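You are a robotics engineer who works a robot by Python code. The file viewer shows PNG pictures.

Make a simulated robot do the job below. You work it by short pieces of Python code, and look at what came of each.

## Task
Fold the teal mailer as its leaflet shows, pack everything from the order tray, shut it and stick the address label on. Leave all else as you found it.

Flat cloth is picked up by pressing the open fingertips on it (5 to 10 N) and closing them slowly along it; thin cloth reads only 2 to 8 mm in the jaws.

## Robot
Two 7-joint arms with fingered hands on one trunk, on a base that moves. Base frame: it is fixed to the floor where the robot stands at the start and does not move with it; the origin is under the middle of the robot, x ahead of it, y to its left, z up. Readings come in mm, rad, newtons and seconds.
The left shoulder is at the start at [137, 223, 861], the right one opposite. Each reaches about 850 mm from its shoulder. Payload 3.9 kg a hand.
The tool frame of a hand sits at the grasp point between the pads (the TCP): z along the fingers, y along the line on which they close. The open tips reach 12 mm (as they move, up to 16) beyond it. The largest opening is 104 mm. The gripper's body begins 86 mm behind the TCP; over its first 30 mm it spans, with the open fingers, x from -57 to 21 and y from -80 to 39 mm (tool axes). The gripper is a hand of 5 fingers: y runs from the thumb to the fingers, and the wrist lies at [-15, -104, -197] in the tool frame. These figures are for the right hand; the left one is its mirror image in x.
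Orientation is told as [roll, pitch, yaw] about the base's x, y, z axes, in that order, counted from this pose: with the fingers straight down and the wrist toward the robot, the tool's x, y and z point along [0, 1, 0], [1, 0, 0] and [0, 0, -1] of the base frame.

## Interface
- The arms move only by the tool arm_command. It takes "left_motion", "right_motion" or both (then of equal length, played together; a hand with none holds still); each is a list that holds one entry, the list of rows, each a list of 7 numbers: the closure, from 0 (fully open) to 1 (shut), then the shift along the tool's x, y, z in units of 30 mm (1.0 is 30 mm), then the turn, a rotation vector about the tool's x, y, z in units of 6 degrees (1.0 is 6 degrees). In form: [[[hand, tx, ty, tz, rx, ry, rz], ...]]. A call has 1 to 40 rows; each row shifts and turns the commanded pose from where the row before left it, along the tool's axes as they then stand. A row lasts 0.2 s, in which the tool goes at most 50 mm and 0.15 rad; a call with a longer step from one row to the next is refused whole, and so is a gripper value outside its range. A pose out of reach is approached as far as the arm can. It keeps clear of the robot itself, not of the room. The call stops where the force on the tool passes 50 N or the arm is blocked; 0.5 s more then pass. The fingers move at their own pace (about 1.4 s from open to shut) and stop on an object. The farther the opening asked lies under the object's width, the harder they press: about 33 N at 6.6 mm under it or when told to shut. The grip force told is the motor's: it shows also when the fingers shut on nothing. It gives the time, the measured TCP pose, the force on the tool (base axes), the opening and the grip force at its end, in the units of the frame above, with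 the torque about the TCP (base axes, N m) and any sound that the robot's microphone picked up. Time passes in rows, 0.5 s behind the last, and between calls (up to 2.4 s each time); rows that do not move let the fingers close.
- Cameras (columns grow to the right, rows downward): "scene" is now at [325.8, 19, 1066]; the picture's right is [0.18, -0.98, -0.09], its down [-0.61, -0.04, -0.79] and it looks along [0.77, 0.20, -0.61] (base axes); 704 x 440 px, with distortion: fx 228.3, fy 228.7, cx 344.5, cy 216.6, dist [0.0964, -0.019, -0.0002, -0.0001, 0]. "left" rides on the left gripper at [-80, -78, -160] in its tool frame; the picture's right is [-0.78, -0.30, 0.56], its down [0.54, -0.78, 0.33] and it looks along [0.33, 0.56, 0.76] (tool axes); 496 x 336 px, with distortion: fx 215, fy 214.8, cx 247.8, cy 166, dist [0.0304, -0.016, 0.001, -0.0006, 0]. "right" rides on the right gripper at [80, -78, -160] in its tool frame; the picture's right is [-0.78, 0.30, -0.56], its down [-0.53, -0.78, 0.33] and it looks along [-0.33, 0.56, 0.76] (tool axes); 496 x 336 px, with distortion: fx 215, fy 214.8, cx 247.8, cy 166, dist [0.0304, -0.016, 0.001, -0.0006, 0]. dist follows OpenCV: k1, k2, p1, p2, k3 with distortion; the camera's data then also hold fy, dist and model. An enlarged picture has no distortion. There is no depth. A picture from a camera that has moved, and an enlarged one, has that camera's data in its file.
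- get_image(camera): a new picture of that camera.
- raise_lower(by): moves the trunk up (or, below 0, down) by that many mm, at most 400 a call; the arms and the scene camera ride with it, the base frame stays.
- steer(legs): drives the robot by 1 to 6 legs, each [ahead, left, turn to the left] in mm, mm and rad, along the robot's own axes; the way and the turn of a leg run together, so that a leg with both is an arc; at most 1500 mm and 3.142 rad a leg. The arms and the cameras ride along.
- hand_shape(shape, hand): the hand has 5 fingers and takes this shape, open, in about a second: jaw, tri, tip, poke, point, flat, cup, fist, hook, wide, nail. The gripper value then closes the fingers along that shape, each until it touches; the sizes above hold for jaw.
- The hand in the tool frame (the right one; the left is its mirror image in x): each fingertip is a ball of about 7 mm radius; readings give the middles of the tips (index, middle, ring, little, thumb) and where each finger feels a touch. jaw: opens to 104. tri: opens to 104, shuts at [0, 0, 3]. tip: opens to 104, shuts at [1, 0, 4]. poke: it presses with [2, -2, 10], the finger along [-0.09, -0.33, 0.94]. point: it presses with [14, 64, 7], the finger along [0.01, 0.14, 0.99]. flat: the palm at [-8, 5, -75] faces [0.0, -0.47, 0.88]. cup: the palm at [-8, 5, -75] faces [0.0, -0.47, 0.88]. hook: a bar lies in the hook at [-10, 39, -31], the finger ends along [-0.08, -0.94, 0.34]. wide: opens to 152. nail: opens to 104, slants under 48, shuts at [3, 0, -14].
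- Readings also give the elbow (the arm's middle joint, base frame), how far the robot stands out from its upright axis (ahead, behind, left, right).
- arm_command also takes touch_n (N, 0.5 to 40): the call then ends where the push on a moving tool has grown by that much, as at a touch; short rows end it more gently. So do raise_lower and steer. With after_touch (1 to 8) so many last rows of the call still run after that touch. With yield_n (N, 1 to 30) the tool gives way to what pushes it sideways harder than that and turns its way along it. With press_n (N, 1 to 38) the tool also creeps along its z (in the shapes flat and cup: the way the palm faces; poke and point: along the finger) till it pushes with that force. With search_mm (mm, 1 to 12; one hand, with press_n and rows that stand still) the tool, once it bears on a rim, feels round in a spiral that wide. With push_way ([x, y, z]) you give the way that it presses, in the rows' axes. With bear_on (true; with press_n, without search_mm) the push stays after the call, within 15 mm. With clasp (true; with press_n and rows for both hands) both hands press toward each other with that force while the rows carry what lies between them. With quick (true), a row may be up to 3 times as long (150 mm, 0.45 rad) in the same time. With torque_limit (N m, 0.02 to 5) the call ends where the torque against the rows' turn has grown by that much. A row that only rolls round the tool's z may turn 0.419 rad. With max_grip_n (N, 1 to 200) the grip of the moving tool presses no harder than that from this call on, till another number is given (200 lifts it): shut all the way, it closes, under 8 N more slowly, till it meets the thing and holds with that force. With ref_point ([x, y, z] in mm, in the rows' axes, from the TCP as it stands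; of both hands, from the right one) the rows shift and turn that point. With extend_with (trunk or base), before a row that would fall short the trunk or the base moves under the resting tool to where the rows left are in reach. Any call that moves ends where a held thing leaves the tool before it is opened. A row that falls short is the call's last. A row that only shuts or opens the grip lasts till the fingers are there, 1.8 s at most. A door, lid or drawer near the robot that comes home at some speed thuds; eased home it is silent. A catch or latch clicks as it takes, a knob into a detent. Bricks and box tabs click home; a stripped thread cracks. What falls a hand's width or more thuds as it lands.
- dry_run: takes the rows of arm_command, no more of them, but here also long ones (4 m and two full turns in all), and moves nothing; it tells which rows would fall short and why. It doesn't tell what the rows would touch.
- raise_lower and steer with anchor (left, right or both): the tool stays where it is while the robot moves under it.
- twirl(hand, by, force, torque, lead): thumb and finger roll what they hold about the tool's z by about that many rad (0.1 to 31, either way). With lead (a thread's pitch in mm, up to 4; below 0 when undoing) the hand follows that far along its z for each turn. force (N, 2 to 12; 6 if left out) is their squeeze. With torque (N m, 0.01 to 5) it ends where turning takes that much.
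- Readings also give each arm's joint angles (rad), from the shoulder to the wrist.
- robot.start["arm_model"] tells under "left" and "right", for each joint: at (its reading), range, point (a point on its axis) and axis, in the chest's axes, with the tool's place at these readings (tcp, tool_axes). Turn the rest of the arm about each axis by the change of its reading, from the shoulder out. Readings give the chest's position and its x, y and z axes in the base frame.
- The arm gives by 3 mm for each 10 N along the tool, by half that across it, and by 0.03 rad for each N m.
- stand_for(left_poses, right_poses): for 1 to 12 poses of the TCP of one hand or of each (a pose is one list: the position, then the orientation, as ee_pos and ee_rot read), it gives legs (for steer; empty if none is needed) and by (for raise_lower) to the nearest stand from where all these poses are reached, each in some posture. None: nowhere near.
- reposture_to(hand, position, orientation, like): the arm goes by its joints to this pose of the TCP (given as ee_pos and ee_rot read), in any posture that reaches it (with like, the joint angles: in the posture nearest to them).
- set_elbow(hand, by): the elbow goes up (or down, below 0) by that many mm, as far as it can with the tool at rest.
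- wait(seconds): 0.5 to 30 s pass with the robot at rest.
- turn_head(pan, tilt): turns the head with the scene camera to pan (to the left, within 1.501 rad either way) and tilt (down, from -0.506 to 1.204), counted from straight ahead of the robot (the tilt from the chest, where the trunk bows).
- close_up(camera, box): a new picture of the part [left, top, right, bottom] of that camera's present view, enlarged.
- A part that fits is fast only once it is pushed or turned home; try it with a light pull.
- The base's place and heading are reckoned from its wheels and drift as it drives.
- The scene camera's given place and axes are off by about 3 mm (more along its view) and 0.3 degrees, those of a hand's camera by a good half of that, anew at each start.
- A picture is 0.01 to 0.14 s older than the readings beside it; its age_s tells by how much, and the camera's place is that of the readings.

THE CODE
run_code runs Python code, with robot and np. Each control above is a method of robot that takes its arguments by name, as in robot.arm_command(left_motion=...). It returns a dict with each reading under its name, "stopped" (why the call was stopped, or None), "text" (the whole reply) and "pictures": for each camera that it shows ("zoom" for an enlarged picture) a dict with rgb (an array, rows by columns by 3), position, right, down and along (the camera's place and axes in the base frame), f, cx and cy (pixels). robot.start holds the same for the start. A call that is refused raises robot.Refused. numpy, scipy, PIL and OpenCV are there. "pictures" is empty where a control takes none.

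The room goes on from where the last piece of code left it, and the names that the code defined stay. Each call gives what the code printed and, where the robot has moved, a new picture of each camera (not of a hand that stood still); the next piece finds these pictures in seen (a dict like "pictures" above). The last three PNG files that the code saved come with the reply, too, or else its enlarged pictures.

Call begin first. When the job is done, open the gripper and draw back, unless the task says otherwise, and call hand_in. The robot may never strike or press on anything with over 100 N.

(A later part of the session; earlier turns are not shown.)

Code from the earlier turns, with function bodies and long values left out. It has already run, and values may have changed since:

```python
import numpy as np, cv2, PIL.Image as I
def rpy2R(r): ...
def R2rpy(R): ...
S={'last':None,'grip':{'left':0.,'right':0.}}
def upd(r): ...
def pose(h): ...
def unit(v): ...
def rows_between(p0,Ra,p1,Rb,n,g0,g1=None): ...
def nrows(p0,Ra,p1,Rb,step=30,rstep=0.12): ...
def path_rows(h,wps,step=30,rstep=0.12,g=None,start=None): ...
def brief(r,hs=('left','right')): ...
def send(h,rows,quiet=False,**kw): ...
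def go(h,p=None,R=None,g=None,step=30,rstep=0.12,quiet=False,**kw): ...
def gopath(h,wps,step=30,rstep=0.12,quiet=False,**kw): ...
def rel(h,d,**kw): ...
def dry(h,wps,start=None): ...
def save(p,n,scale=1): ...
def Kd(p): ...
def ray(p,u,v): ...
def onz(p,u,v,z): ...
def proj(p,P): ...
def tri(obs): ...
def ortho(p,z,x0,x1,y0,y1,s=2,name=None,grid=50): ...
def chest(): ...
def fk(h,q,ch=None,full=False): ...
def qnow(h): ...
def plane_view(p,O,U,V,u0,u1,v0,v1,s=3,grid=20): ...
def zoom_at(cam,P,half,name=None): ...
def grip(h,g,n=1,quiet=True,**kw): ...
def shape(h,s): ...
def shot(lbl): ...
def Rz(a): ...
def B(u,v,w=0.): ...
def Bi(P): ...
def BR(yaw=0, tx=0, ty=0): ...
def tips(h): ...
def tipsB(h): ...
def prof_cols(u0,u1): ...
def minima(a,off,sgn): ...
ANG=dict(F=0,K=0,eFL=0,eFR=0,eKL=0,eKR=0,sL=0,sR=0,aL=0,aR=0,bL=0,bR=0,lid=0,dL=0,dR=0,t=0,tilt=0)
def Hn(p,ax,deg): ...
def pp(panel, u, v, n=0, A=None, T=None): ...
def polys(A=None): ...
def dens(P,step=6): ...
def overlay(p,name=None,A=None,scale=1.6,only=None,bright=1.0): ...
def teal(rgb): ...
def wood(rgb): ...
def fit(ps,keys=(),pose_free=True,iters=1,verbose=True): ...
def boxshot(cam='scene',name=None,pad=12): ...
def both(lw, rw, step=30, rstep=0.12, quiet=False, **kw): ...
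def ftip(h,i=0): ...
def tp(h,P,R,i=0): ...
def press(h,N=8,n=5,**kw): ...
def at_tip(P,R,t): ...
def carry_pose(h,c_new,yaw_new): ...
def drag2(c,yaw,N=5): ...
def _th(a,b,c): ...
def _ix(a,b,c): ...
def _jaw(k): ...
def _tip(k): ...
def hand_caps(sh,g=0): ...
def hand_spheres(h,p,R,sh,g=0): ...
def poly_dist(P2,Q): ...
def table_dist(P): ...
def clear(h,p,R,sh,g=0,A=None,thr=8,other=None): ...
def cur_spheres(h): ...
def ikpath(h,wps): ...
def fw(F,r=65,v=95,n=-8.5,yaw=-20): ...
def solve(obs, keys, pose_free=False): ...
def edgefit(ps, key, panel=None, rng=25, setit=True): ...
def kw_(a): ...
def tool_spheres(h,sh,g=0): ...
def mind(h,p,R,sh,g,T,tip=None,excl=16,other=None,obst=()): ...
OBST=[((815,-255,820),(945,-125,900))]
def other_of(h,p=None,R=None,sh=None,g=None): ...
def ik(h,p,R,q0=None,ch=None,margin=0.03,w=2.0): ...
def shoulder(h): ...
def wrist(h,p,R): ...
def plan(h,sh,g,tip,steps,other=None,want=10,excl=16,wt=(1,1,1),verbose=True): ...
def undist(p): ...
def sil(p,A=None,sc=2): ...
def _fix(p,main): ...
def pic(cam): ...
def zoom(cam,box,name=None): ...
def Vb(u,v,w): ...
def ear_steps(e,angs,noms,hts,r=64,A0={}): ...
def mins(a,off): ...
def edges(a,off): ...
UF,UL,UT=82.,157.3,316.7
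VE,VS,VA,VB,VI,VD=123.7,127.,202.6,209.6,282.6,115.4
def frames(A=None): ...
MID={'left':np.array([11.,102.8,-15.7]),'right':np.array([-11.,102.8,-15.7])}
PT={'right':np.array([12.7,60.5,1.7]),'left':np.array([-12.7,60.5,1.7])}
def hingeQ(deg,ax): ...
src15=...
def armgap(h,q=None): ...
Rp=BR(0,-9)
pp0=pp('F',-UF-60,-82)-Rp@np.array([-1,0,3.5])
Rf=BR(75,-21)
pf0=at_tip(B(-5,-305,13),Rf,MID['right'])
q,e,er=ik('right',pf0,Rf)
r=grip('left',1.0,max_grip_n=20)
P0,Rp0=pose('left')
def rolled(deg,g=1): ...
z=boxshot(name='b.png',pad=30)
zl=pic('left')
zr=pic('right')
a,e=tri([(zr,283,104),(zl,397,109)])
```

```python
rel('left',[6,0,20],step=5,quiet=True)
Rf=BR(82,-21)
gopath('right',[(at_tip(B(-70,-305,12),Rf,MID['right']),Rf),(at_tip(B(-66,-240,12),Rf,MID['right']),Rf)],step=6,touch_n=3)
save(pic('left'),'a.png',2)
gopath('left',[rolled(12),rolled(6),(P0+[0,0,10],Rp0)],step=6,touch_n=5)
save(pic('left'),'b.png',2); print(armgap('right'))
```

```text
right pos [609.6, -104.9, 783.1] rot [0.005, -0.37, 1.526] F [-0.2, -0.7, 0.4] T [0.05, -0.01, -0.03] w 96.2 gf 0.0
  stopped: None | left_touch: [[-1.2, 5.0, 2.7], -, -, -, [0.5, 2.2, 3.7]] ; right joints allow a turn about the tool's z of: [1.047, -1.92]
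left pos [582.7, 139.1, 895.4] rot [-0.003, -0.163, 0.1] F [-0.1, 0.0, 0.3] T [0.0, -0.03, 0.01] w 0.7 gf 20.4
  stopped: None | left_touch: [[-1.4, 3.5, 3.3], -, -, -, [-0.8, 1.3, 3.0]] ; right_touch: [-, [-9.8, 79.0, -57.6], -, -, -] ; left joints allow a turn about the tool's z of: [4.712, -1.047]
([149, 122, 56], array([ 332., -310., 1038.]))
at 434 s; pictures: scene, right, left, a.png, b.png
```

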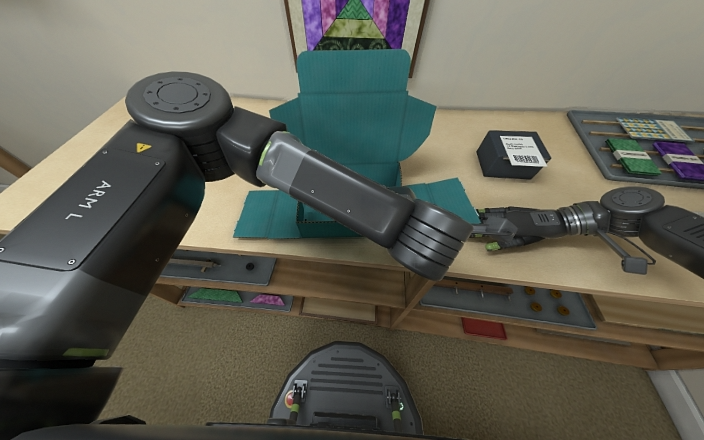

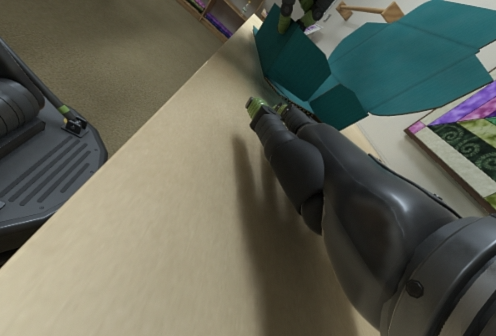

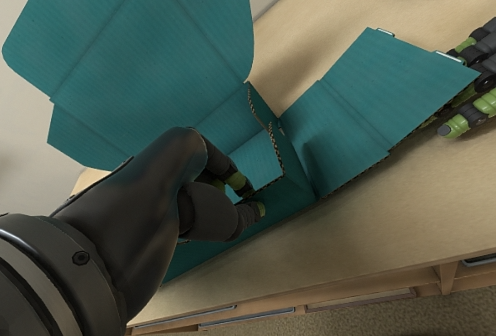

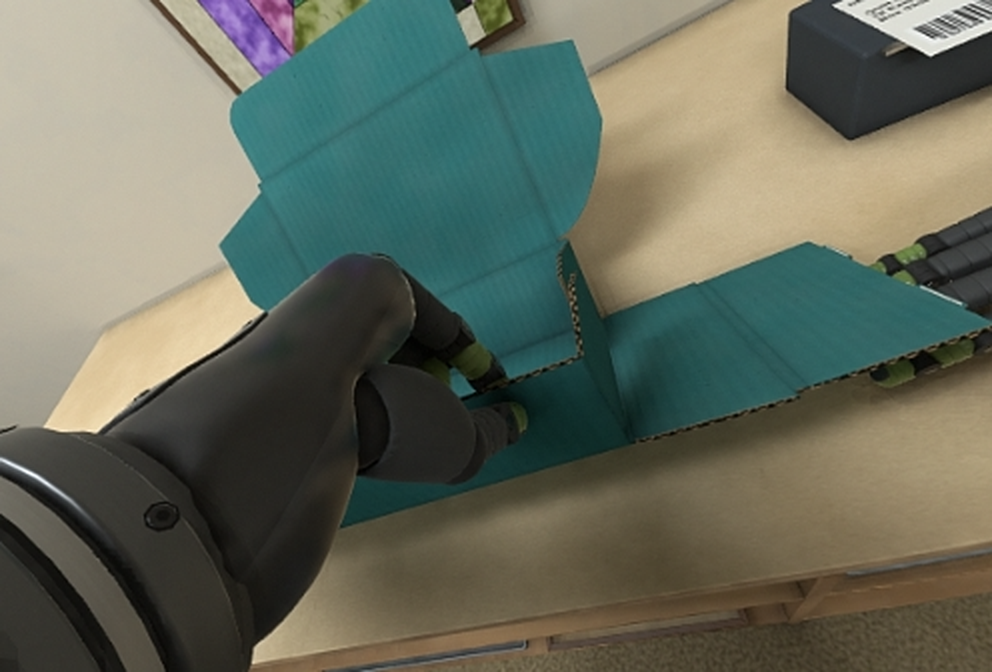

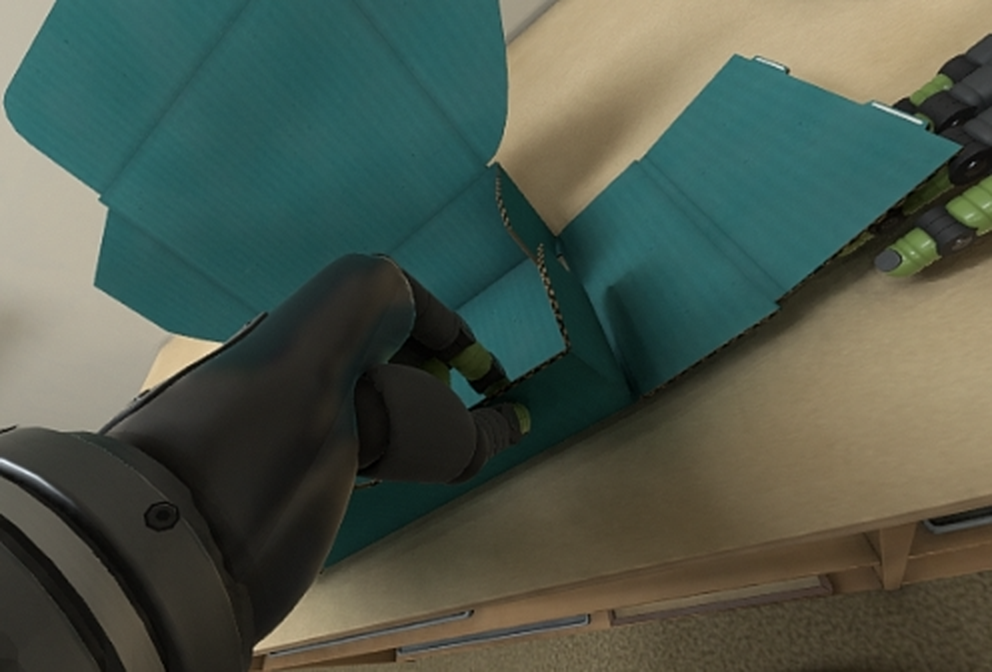

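```python
gopath('right',[(at_tip(B(-10,-235,12),Rf,MID['right']),Rf)],step=6,touch_n=4)
grip('left',0.55,max_grip_n=200); rel('left',[-8,15,80],quiet=True); shape('left','point')
wh=plan('left','point',0,PT['left'],[(B(-5,20,7),{},(-85,2,0))],want=14)[0]
go('left',wh[0]+[0,0,110],wh[1],quiet=True)
z=boxshot(pad=30); overlay(z,'a.png');
```

```text
right pos [665.1, -95.7, 783.7] rot [-0.003, -0.366, 1.53] F [0.1, 0.1, -1.2] T [-0.03, 0.06, 0.01] w 0.0 gf 0.1
  stopped: None | left_touch: [[-0.7, 2.9, 2.3], -, -, -, [-0.8, 0.0, 3.3]] ; right_touch: [-, [-10.3, 78.2, -58.5], -, -, -] ; right joints allow a turn about the tool's z of: [1.047, -1.745]
[-5. 20.  7.] [-85.   2.   0.] 19.0 floor ik 0.0 0.0 [ 1.4  0.7 -1.3  1.7  1.6 -1.1 -0.5]
at 444 s; pictures: scene, right, left, a.png
```

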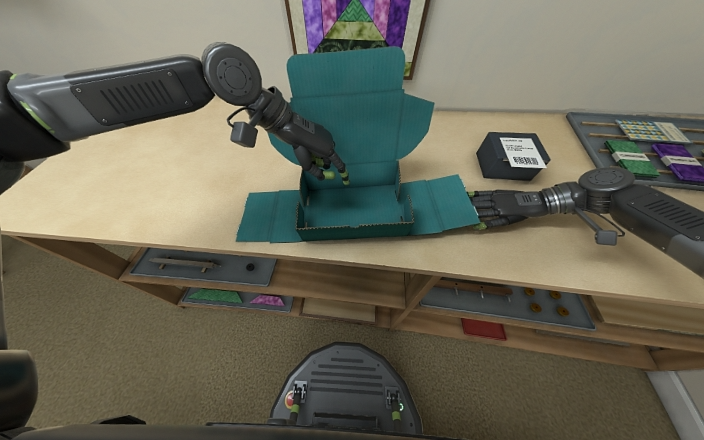

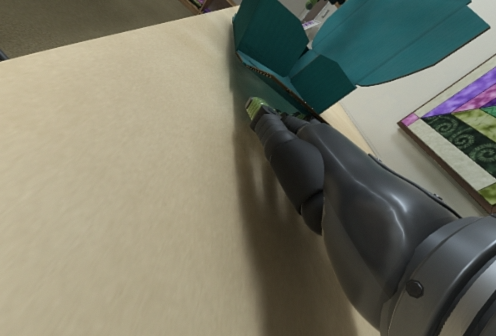

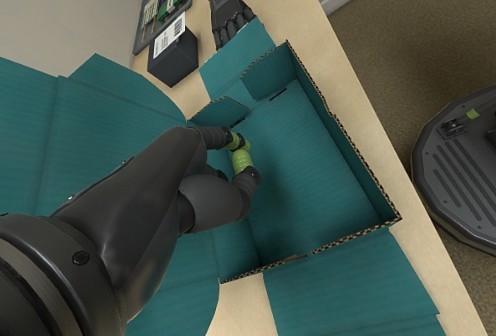

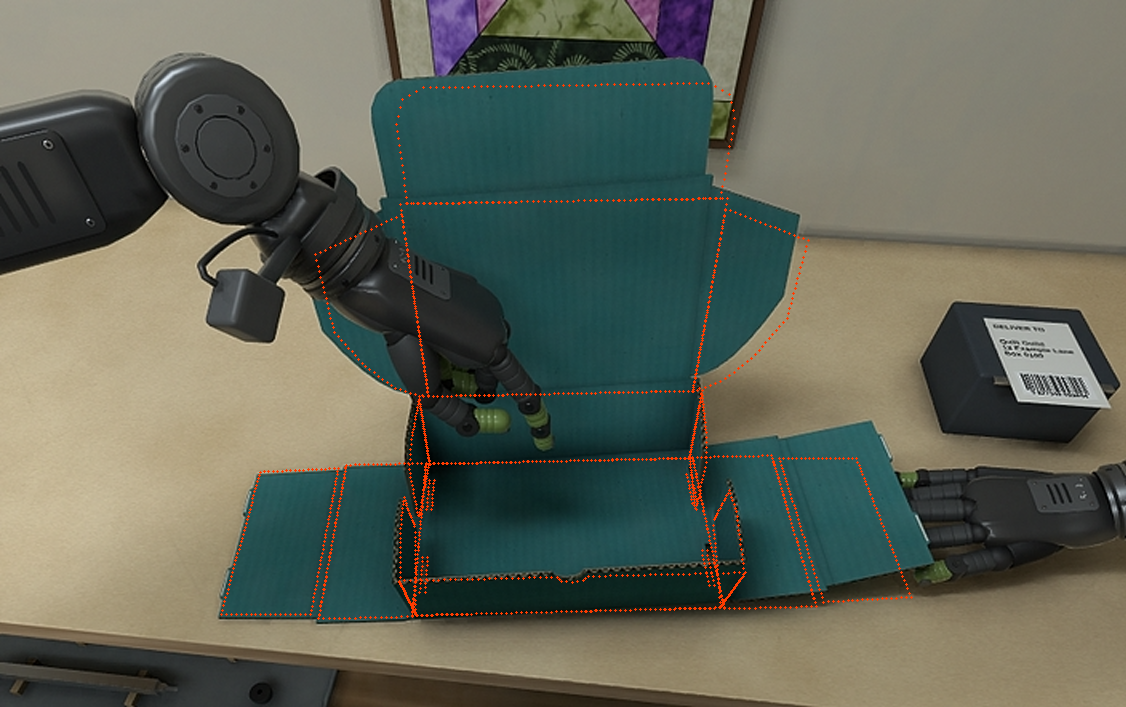

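```python
go('left',wh[0]+[0,0,6],wh[1],step=6,touch_n=12,quiet=True)
r=send('left',[[0,0,0,0,0,0,0]]*9,press_n=15,push_way=list(map(float,pose('left')[1].T@[0,0,-1.])),bear_on=True)
ANG.update(sR=12,aR=4,bR=3); z=boxshot(pad=30); fit(z,['K','sR']); edgefit(z,'F')
def sw(h,s,r=67,tx=-26):
    g=1 if h=='left' else -1; n='sL' if g==1 else 'sR'
    R=BR(-g*86,tx); return at_tip(pp(n,-8,g*(VS+r),-9,A={n:s}),R,MID[h]),R
for s,r_,tx in ((20,85,-24),(30,72,-27),(40,67,-28),(50,67,-27),(62,67,-26),(75,67,-25),(88,67,-24)):
    w_=sw('right',s,r_,tx)
    r=gopath('right',[w_],step=4,quiet=True,touch_n=10); print(s,r['right_contact_force'],r['left_contact_force'],r.get('right_touch'),r['stopped'])
    if r['stopped']: break
ANG.update(sR=88,aR=0,bR=0); z=boxshot(pad=30); fit(z,['K','sR','aR']); overlay(z,'a.png'); overlay(pic('left'),'b.png',scale=2);
```

```text
left pos [661.3, 311.4, 828.9] rot [-0.002, 0.005, -1.385] F [-1.4, 4.7, 16.9] T [-1.01, 0.06, -0.14] w 0.0 gf 0.1
  stopped: None | left_mean force: [-0.9, 3.44, 11.11] ; left_still pressing with: 15 ; left_touch: [[-16.7, 67.5, 4.8], -, -, -, -] ; right_mean force: [0.17, -0.35, -0.89] ; right_touch: [-, [-9.8, 79.5, -57.7], -, -, -] ; left joints allow a turn about the tool's z of: [2.618, -3.142]
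fit c [663.338 230.759] yaw 0.0911 {'K': 77.4, 'sR': 16.9} score 0.99
F 82.0 0.233
20 [0.4, -1.9, -0.7] [-2.6, 3.6, 15.3] [None, [-7.6, 110.5, -24.7], None, None, None] None
30 [0.5, -2.3, -1.6] [-1.6, 4.1, 14.7] [None, [-6.7, 112.5, -17.2], None, None, None] None
40 [-0.1, -1.7, -1.6] [-1.2, 4.2, 15.7] [None, [-5.5, 115.5, -20.7], None, None, None] None
50 [-1.5, -1.4, -0.4] [-1.6, 4.5, 15.5] [None, [-6.2, 116.6, -23.0], None, None, None] None
62 [0.3, -2.2, 0.0] [-2.0, 5.4, 15.2] [None, [-6.9, 112.9, -16.7], None, None, None] None
75 [0.6, -1.3, -1.2] [-2.4, 3.0, 15.4] [None, [-6.2, 111.9, -15.3], None, None, None] None
88 [0.2, -1.2, -1.3] [-1.6, 3.1, 14.0] [None, [-6.7, 115.2, -20.6], None, None, None] None
fit c [663.361 231.529] yaw 0.0906 {'K': 77.2, 'sR': 89.7, 'aR': 2.9} score 0.989
at 462 s; pictures: scene, right, left, a.png, b.png
```

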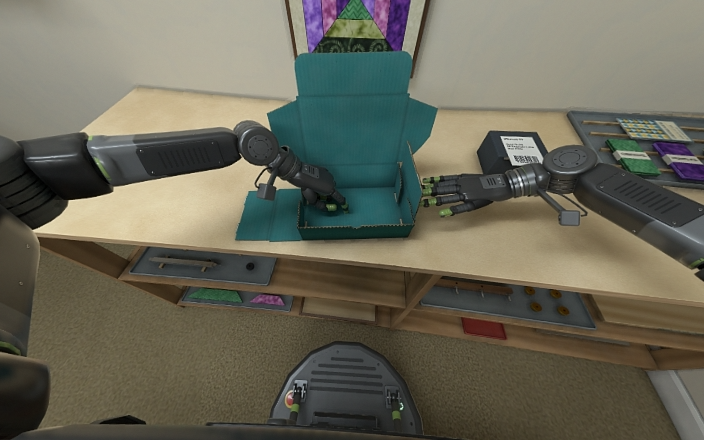

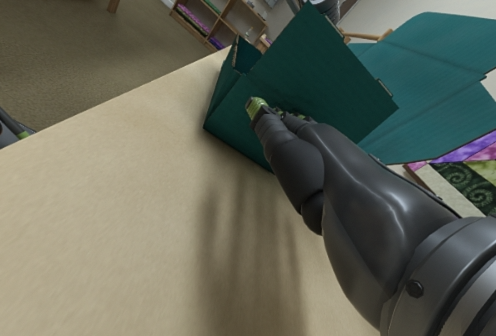

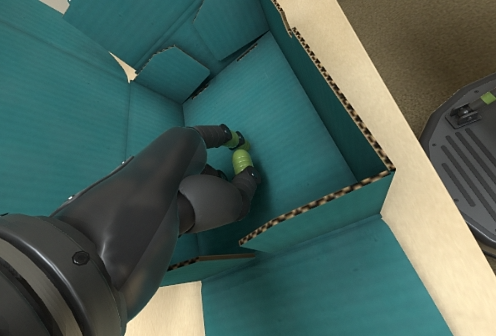

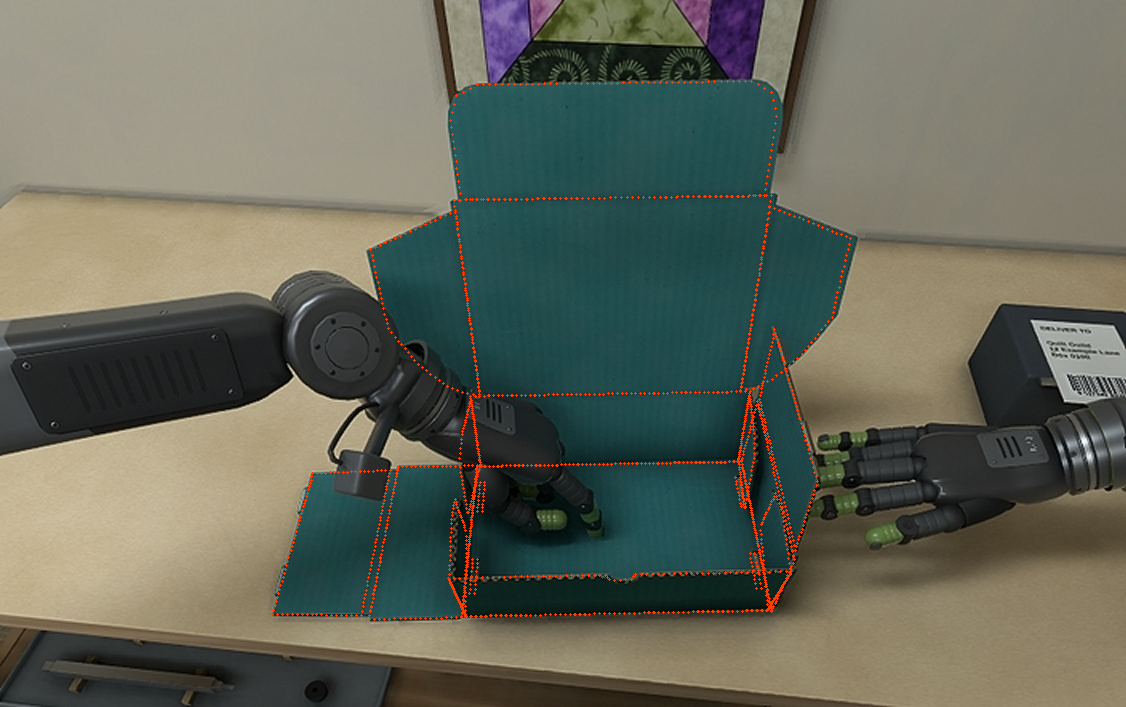

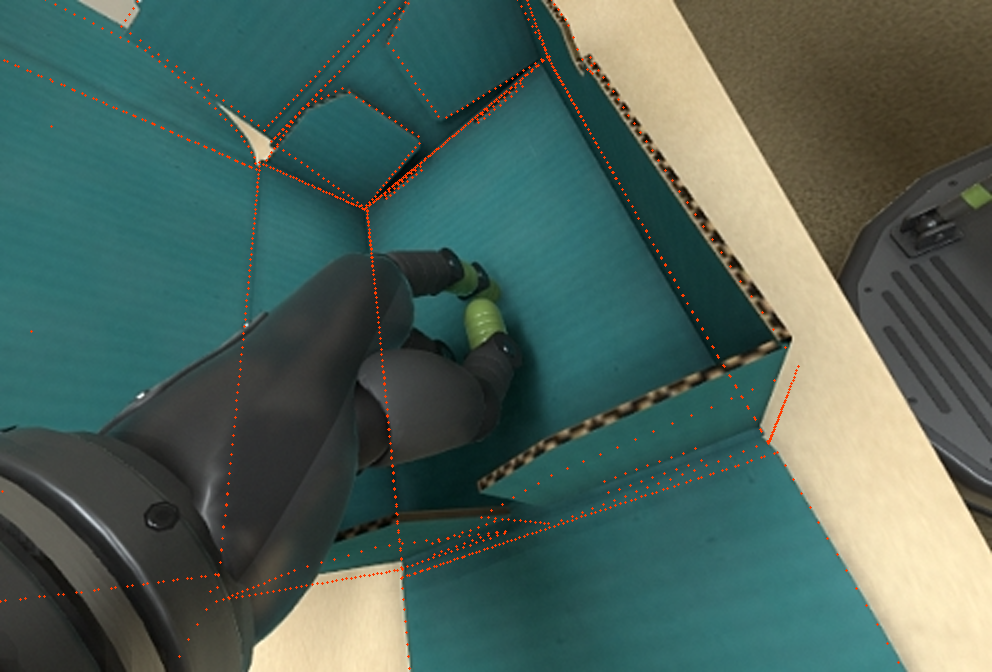

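```python
def jtip(h,k): return np.array([10.5 if h=='left' else -10.5,59.4-52.4*k,4.])
def roll_steps(h,lst,u=5):
    g=1 if h=='left' else -1; s='L' if g==1 else 'R'; out=[]
    for th,r,tx,k,sd in lst:
        A={'s'+s:sd,'a'+s:th/2,'b'+s:th/2}; R=BR(-g*88,tx); P=pp('b'+s,u,g*(VB+r),-8.5,A=A); out.append((P-R@jtip(h,k),R,k,A,P))
    return out
lst=[(0,55,-32,0,55),(0,55,-32,0,75),(0,57,-32,0,90),(25,58,-26,0,92),(50,58,-18,0,92),(75,58,-10,0,92),(100,58,0,0,91),(120,58,6,0.1,90),(140,56,10,0.3,90),(155,54,10,0.5,90),(170,52,8,0.7,90),(180,50,5,0.85,90)]
rs_=roll_steps('right',lst); oth=other_of('left'); q=qnow('right')
for (p,R,k,A,P),l in zip(rs_,lst):
    q,e,er=ik('right',p,R,q)
    print(l,np.round(Bi(P)),[c for c in clear('right',p,R,'jaw',k,A=A,thr=4,other=cur_spheres('left'))],round(e,1),np.round(q,1))
```

```text
(0, 55, -32, 0, 55) [   5. -213.  107.] [('index', 'bR', 0.4), ('rest', 'bR', -7.7)] 0.0 [ 1.3  1.  -1.2  1.3  2.6 -1.4 -1.6]
(0, 55, -32, 0, 75) [   5. -171.  130.] [('index', 'bR', 1.4), ('rest', 'bR', -1.5)] 0.0 [ 1.3  1.  -1.2  1.4  2.6 -1.3 -1.5]
(0, 57, -32, 0, 90) [   5. -136.  139.] [('index', 'bR', 1.5), ('rest', 'bR', 0.2)] 0.0 [ 1.3  1.  -1.2  1.5  2.5 -1.2 -1.4]
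(25, 58, -26, 0, 92) [   5. -104.  137.] [('index', 'bR', 1.5), ('rest', 'bR', 0.1)] 0.0 [ 1.4  1.  -1.3  1.6  2.4 -1.1 -1.2]
(50, 58, -18, 0, 92) [  5. -81. 123.] [('index', 'bR', 1.4), ('rest', 'bR', -0.1)] 0.0 [ 1.5  0.9 -1.3  1.6  2.3 -1.1 -1.1]
(75, 58, -10, 0, 92) [  5. -65. 101.] [('index', 'bR', 1.3), ('rest', 'bR', -0.2)] 0.0 [ 1.5  0.8 -1.4  1.6  2.1 -1.1 -1. ]
(100, 58, 0, 0, 91) [  5. -62.  76.] [('index', 'bR', 1.1), ('rest', 'bR', -0.3)] 0.0 [ 1.6  0.8 -1.5  1.6  2.  -1.1 -0.8]
(120, 58, 6, 0.1, 90) [  5. -66.  56.] [('index', 'bR', 0.9), ('rest', 'bR', -0.4)] 0.0 [ 1.6  0.7 -1.5  1.6  1.9 -1.2 -0.8]
(140, 56, 10, 0.3, 90) [  5. -78.  40.] [('index', 'bR', 0.6), ('rest', 'bR', -0.4)] 0.0 [ 1.6  0.7 -1.6  1.6  1.9 -1.2 -0.7]
(155, 54, 10, 0.5, 90) [  5. -90.  31.] [('index', 'bR', 0.5), ('rest', 'bR', -0.4)] 0.0 [ 1.6  0.7 -1.6  1.6  1.8 -1.2 -0.7]
(170, 52, 8, 0.7, 90) [   5. -103.   25.] [('index', 'bR', 0.6), ('rest', 'bR', -0.3)] 0.0 [ 1.6  0.7 -1.6  1.6  1.9 -1.1 -0.8]
(180, 50, 5, 0.85, 90) [   5. -112.   25.] [('index', 'bR', 0.7), ('rest', 'eKR', -3.9), ('rest', 'bR', -0.3)] 0.0 [ 1.6  0.7 -1.6  1.6  1.9 -1.1 -0.8]
at 462 s; pictures: none, as the robot has not moved
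```

```python
gopath('right',[sw('right',s,67,-25) for s in (75,62,52)],step=8,quiet=True)
go('right',pose('right')[0]+Vb(0,-45,45),quiet=True); shape('right','jaw')
ANG.update(sR=58,aR=0); z=boxshot(pad=30); fit(z,['K','sR','aR'])
rs_=roll_steps('right',lst)
gopath('right',[(rs_[0][0]+Vb(0,-30,-8),rs_[0][1])],quiet=True,step=15)
for (p,R,k,A,P),l in list(zip(rs_,lst))[:5]:
    r=gopath('right',[(p,R,k)],step=4,quiet=True,touch_n=10); print(l,r['right_contact_force'],r['left_contact_force'],r.get('right_touch'),r['stopped'])
    if r['stopped']: break
ANG.update(A); z=boxshot(pad=30); overlay(z,'a.png'); zoom_at('scene',B(0,-110,70),90,'b.png'); zoom_at('left',B(0,-110,60),90,'c.png');
```

```text
fit c [665.578 230.58 ] yaw 0.1005 {'K': 78.4, 'sR': 54.4, 'aR': 0.9} score 0.99
(0, 55, -32, 0, 55) [-0.7, 0.7, 0.1] [-1.1, 2.9, 14.5] None None
(0, 55, -32, 0, 75) [0.5, -0.2, 0.1] [-1.1, 3.4, 13.9] None None
(0, 57, -32, 0, 90) [-0.3, -0.9, -0.1] [-1.6, 2.7, 16.1] [[10.0, 64.9, 7.6], None, None, None, None] None
(25, 58, -26, 0, 92) [0.3, -1.5, 0.1] [-0.9, 1.9, 15.9] [[10.3, 64.2, 8.7], [-7.0, 60.9, 11.9], None, None, None] None
(50, 58, -18, 0, 92) [-0.1, -2.0, 1.2] [-0.9, 2.0, 13.6] [None, [-7.0, 61.7, 11.8], None, None, None] None
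at 487 s; pictures: scene, right, left, a.png, b.png, c.png
```

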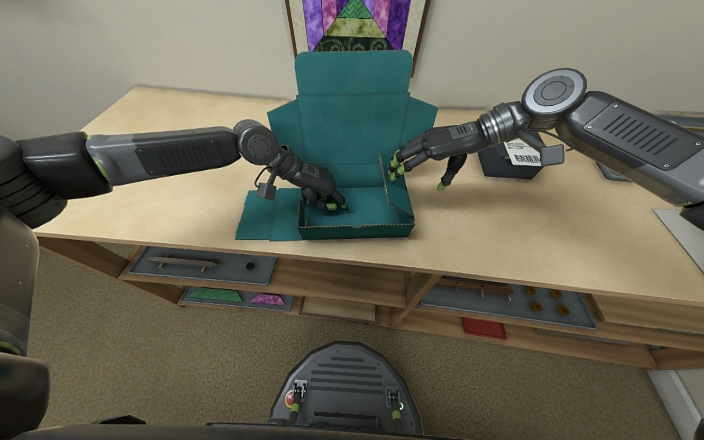

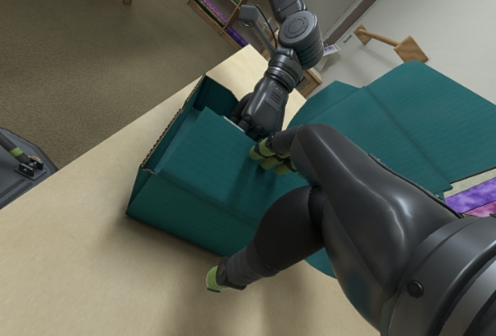

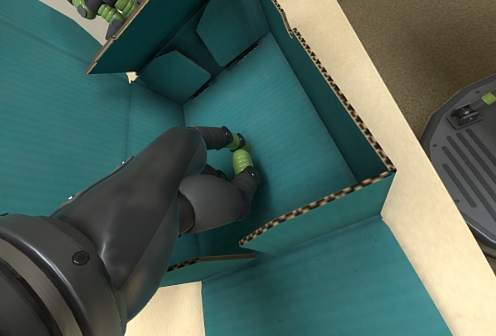

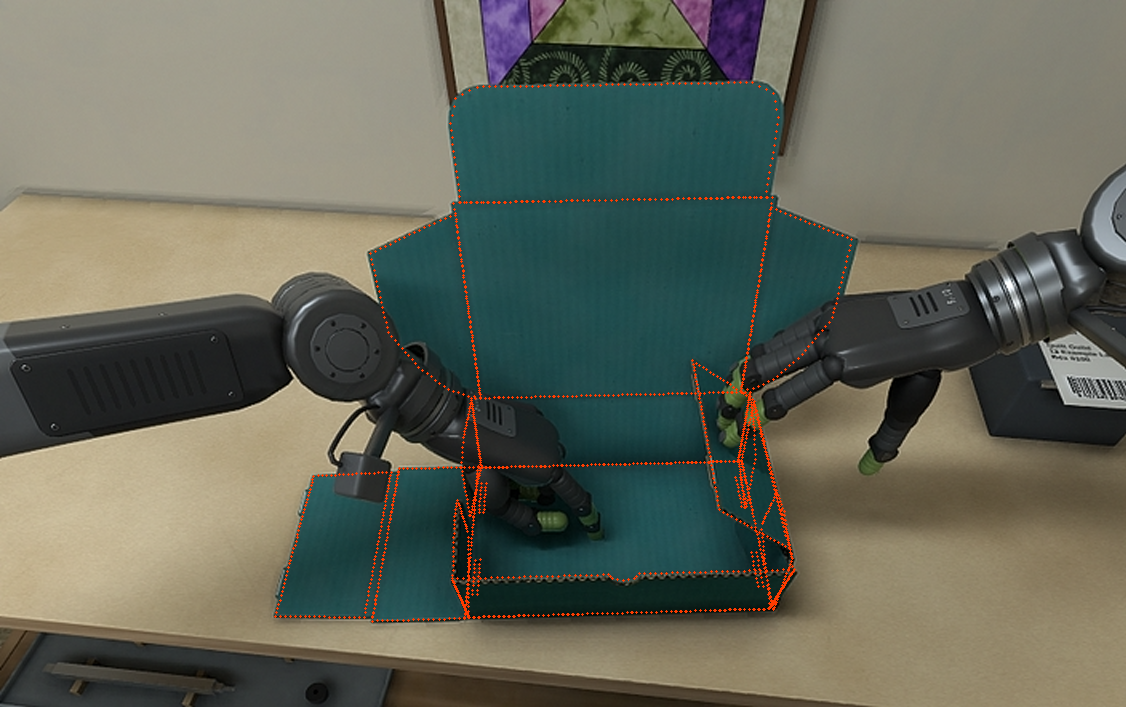

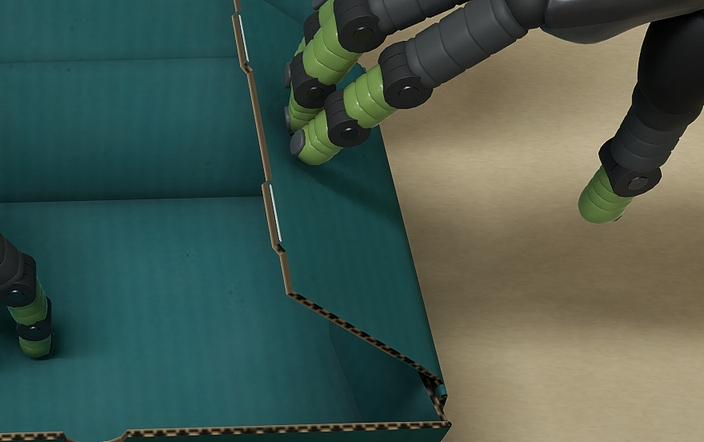

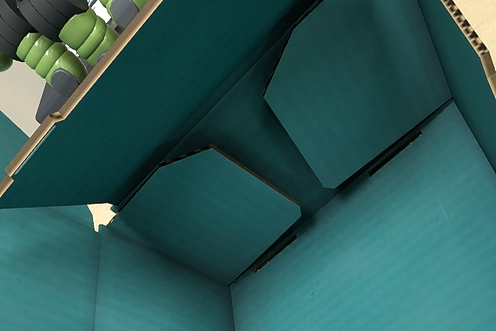

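```python
for (p,R,k,A,P),l in list(zip(rs_,lst))[5:7]:
    r=gopath('right',[(p,R,k)],step=4,quiet=True,touch_n=10); print(l,r['right_contact_force'],r['left_contact_force'],r.get('right_touch'),r['stopped'])
    if r['stopped']: break
ANG.update(A); z=boxshot(pad=30); fit(z,['K']); edgefit(z,'F'); overlay(z,'a.png'); zoom_at('right',B(-60,-120,70),50,'b.png'); zl=zoom_at('left',B(0,-110,40),90,'c.png');
```

```text
(75, 58, -10, 0, 92) [0.5, -0.5, 1.0] [-1.9, 2.1, 15.6] [None, [-6.7, 61.8, 12.4], None, None, None] None
(100, 58, 0, 0, 91) [-1.4, -0.5, 4.0] [-0.5, 1.6, 14.2] [None, [-11.5, 62.3, 11.0], None, None, None] None
fit c [666.241 230.186] yaw 0.1047 {'K': 79.1} score 0.991
F 80.0 0.265
at 498 s; pictures: scene, right, left, a.png, b.png, c.png
```

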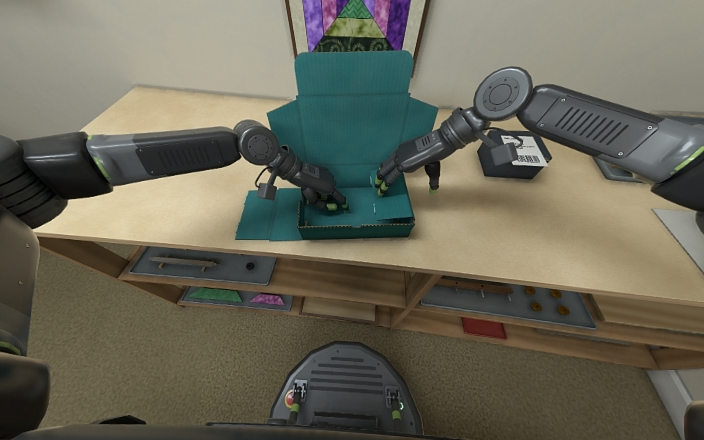

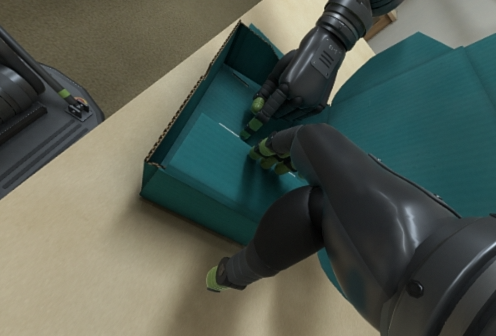

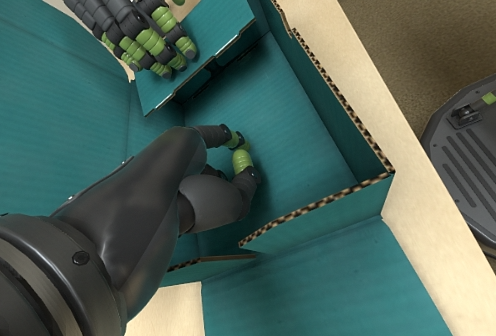

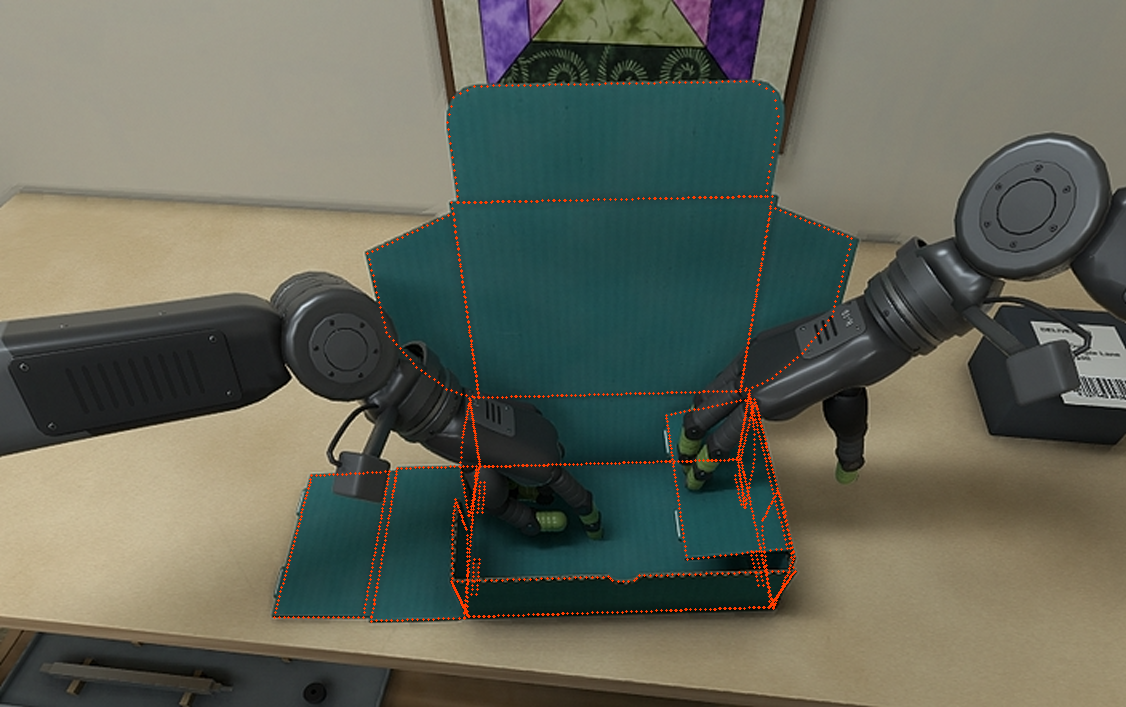

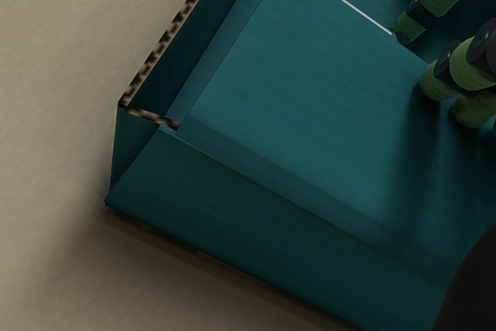

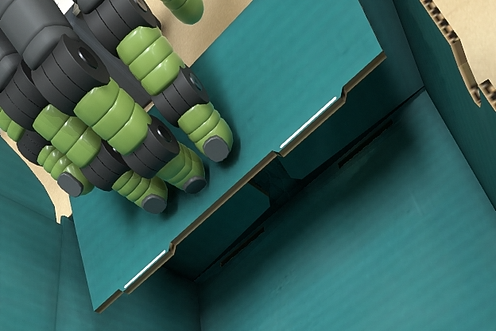

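```python
for (p,R,k,A,P),l in list(zip(rs_,lst))[7:10]:
    p0,R0_=pose('right'); n=nrows(p0,R0_,p,R,4,0.1)
    r=send('right',rows_between(p0,R0_,p,R,n,S['grip']['right'],k),quiet=True,touch_n=10); print(l,r['right_contact_force'],r['left_contact_force'],r.get('right_touch'),r['stopped'],r['right_width'],tipsB('right')[1])
    if r['stopped']: break
ANG.update(A); z=boxshot(pad=30); fit(z,['K']); edgefit(z,'F'); overlay(z,'a.png'); zoom_at('right',B(-60,-120,70),50,'b.png'); zl=zoom_at('left',B(0,-110,30),90,'c.png');
```

```text
(120, 58, 6, 0.1, 90) [0.2, -0.1, 2.7] [-1.7, 0.9, 14.9] [None, [-14.2, 55.2, 11.1], None, None, None] None 92.5 [  5.313 -64.683  55.588]
(140, 56, 10, 0.3, 90) [0.0, 1.0, 1.4] [-1.2, 1.0, 14.4] [[5.7, 39.7, 9.3], [-14.0, 43.8, 11.3], None, None, None] None 73.2 [  4.075 -76.925  39.305]
(155, 54, 10, 0.5, 90) [0.2, 2.6, 3.8] [-0.1, 0.2, 15.1] [[6.2, 32.0, 7.3], [-13.5, 36.1, 9.7], None, None, None] None 54.7 [  5.585 -84.541  31.613]
fit c [666.133 230.122] yaw 0.1046 {'K': 81.1} score 0.992
F 82.0 0.253
at 504 s; pictures: scene, right, left, a.png, b.png, c.png
```

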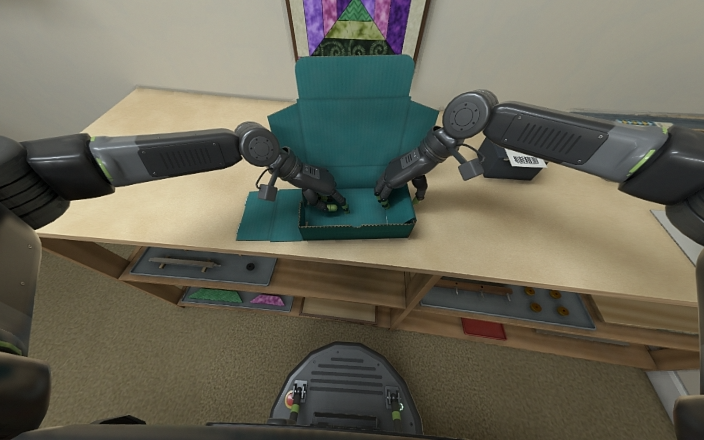

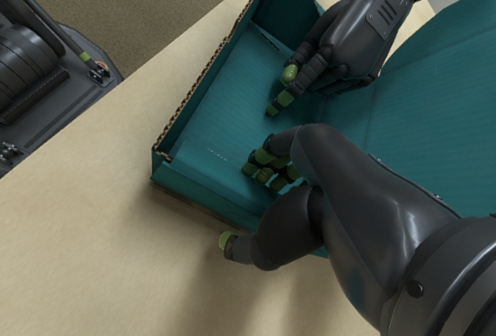

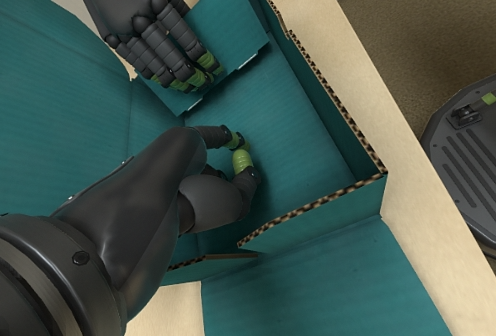

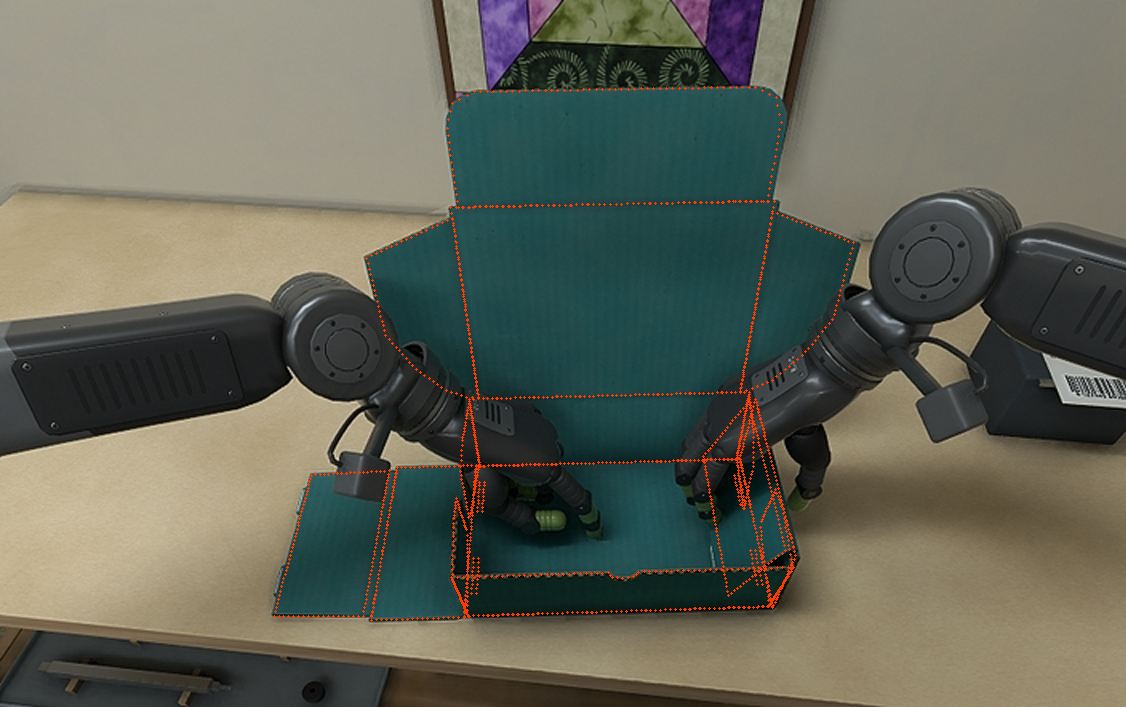

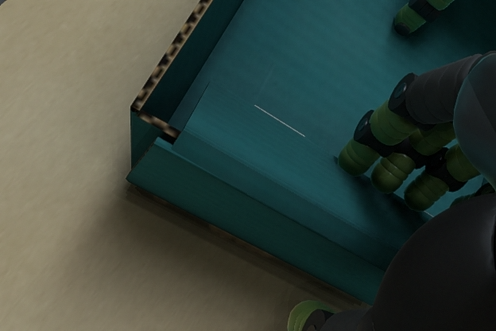

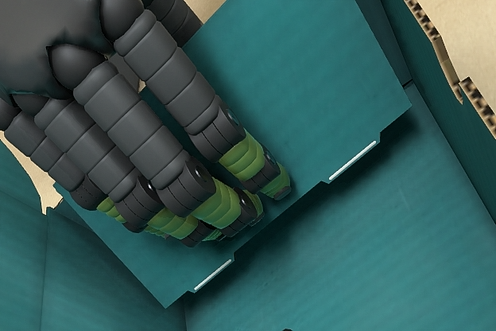

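```python
def step_to(h,p,R,k,step=3,**kw):
    p0,R0_=pose(h); n=max(nrows(p0,R0_,p,R,step,0.1),int(abs(k-S['grip'][h])/0.04))
    return send(h,rows_between(p0,R0_,p,R,n,S['grip'][h],k),**kw)
for k,vv,zz,tx in ((0.62,-124,33,8),(0.74,-124,31,5)):
    R=BR(88,tx); p=B(-5,vv,zz)
    r=step_to('right',p,R,k,touch_n=10); print(tipsB('right')[[1,4]])
z=boxshot(pad=30); overlay(z,'a.png',A=dict(aR=85,bR=85)); zoom_at('right',B(-60,-120,70),50,'b.png'); zl=zoom_at('left',B(0,-110,30),90,'c.png');
```

```text
right pos [671.1, 111.3, 857.9] rot [-0.007, 0.135, 1.642] F [-1.0, 5.8, 8.8] T [0.31, 0.06, 0.01] w 54.1 gf 4.9
  stopped: None | left_still pressing with: 15 ; left_touch: [[-16.2, 67.4, 4.3], -, -, -, -] ; right_touch: [[6.5, 32.5, 5.6], [-11.6, 34.4, 9.6], [-26.3, 31.3, 3.5], -, -] ; right joints allow a turn about the tool's z of: [3.316, -2.443]
[[   4.674  -82.657   26.893]
 [  -8.583 -149.959   36.617]]
right pos [672.9, 106.1, 852.8] rot [0.0, 0.086, 1.643] F [-4.5, 9.3, 11.3] T [0.41, 0.04, 0.17] w 55.5 gf 5.8
  stopped: None | left_still pressing with: 15 ; left_touch: [[-16.5, 66.7, 4.1], -, -, -, -] ; right_touch: [[7.2, 34.4, 6.3], [-10.5, 35.5, 7.2], [-28.3, 33.4, 2.7], -, -] ; right joints allow a turn about the tool's z of: [3.665, -2.443]
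[[   5.518  -86.106   23.382]
 [  -7.329 -155.317   29.984]]
at 512 s; pictures: scene, right, a.png, b.png, c.png
```

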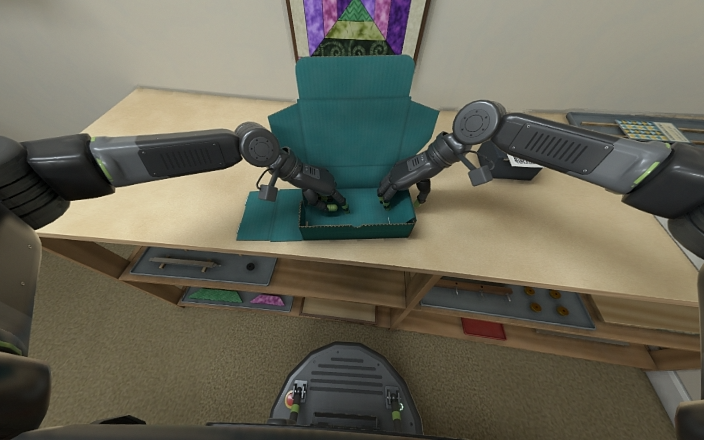

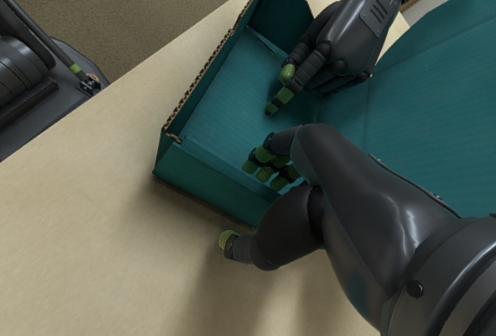

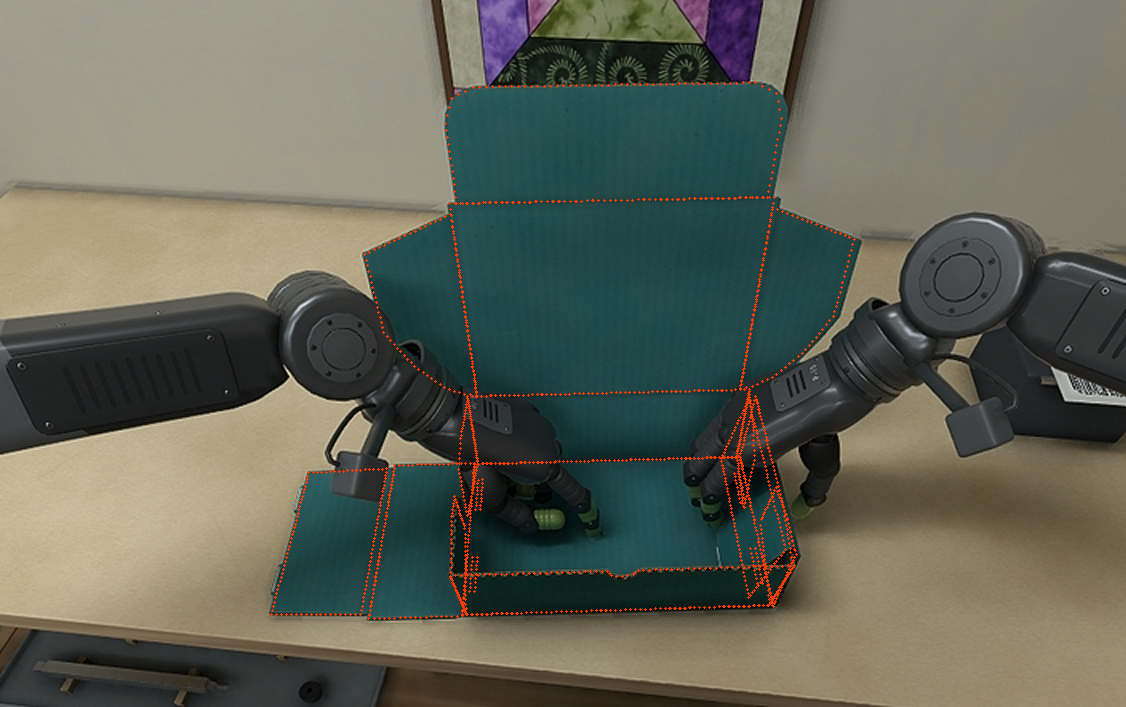

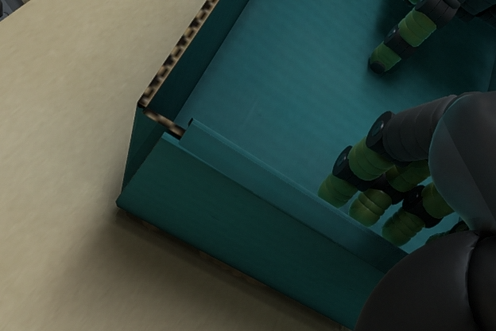

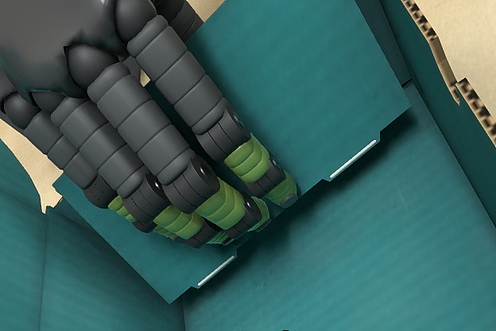

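```python
def bright(p,name,gam=1.8,sc=2):
    im=np.clip(255*(p['rgb']/255.)**(1/gam),0,255).astype('u1'); I.fromarray(cv2.resize(im,None,fx=sc,fy=sc,interpolation=cv2.INTER_CUBIC)).save(name)
open('lib.py','a').write('''
def bright(p,name,gam=1.8,sc=2):
    im=np.clip(255*(p['rgb']/255.)**(1/gam),0,255).astype('u1'); I.fromarray(cv2.resize(im,None,fx=sc,fy=sc,interpolation=cv2.INTER_CUBIC)).save(name)
''')
z1=zoom_at('right',B(-80,-125,72),18); bright(z1,'a.png')
z2=zoom_at('scene',B(-75,-115,60),45); bright(z2,'b.png')
z3=zoom_at('left',B(75,-115,50),50); bright(z3,'c.png')
```

```text
at 519 s; pictures: a.png, b.png, c.png
```

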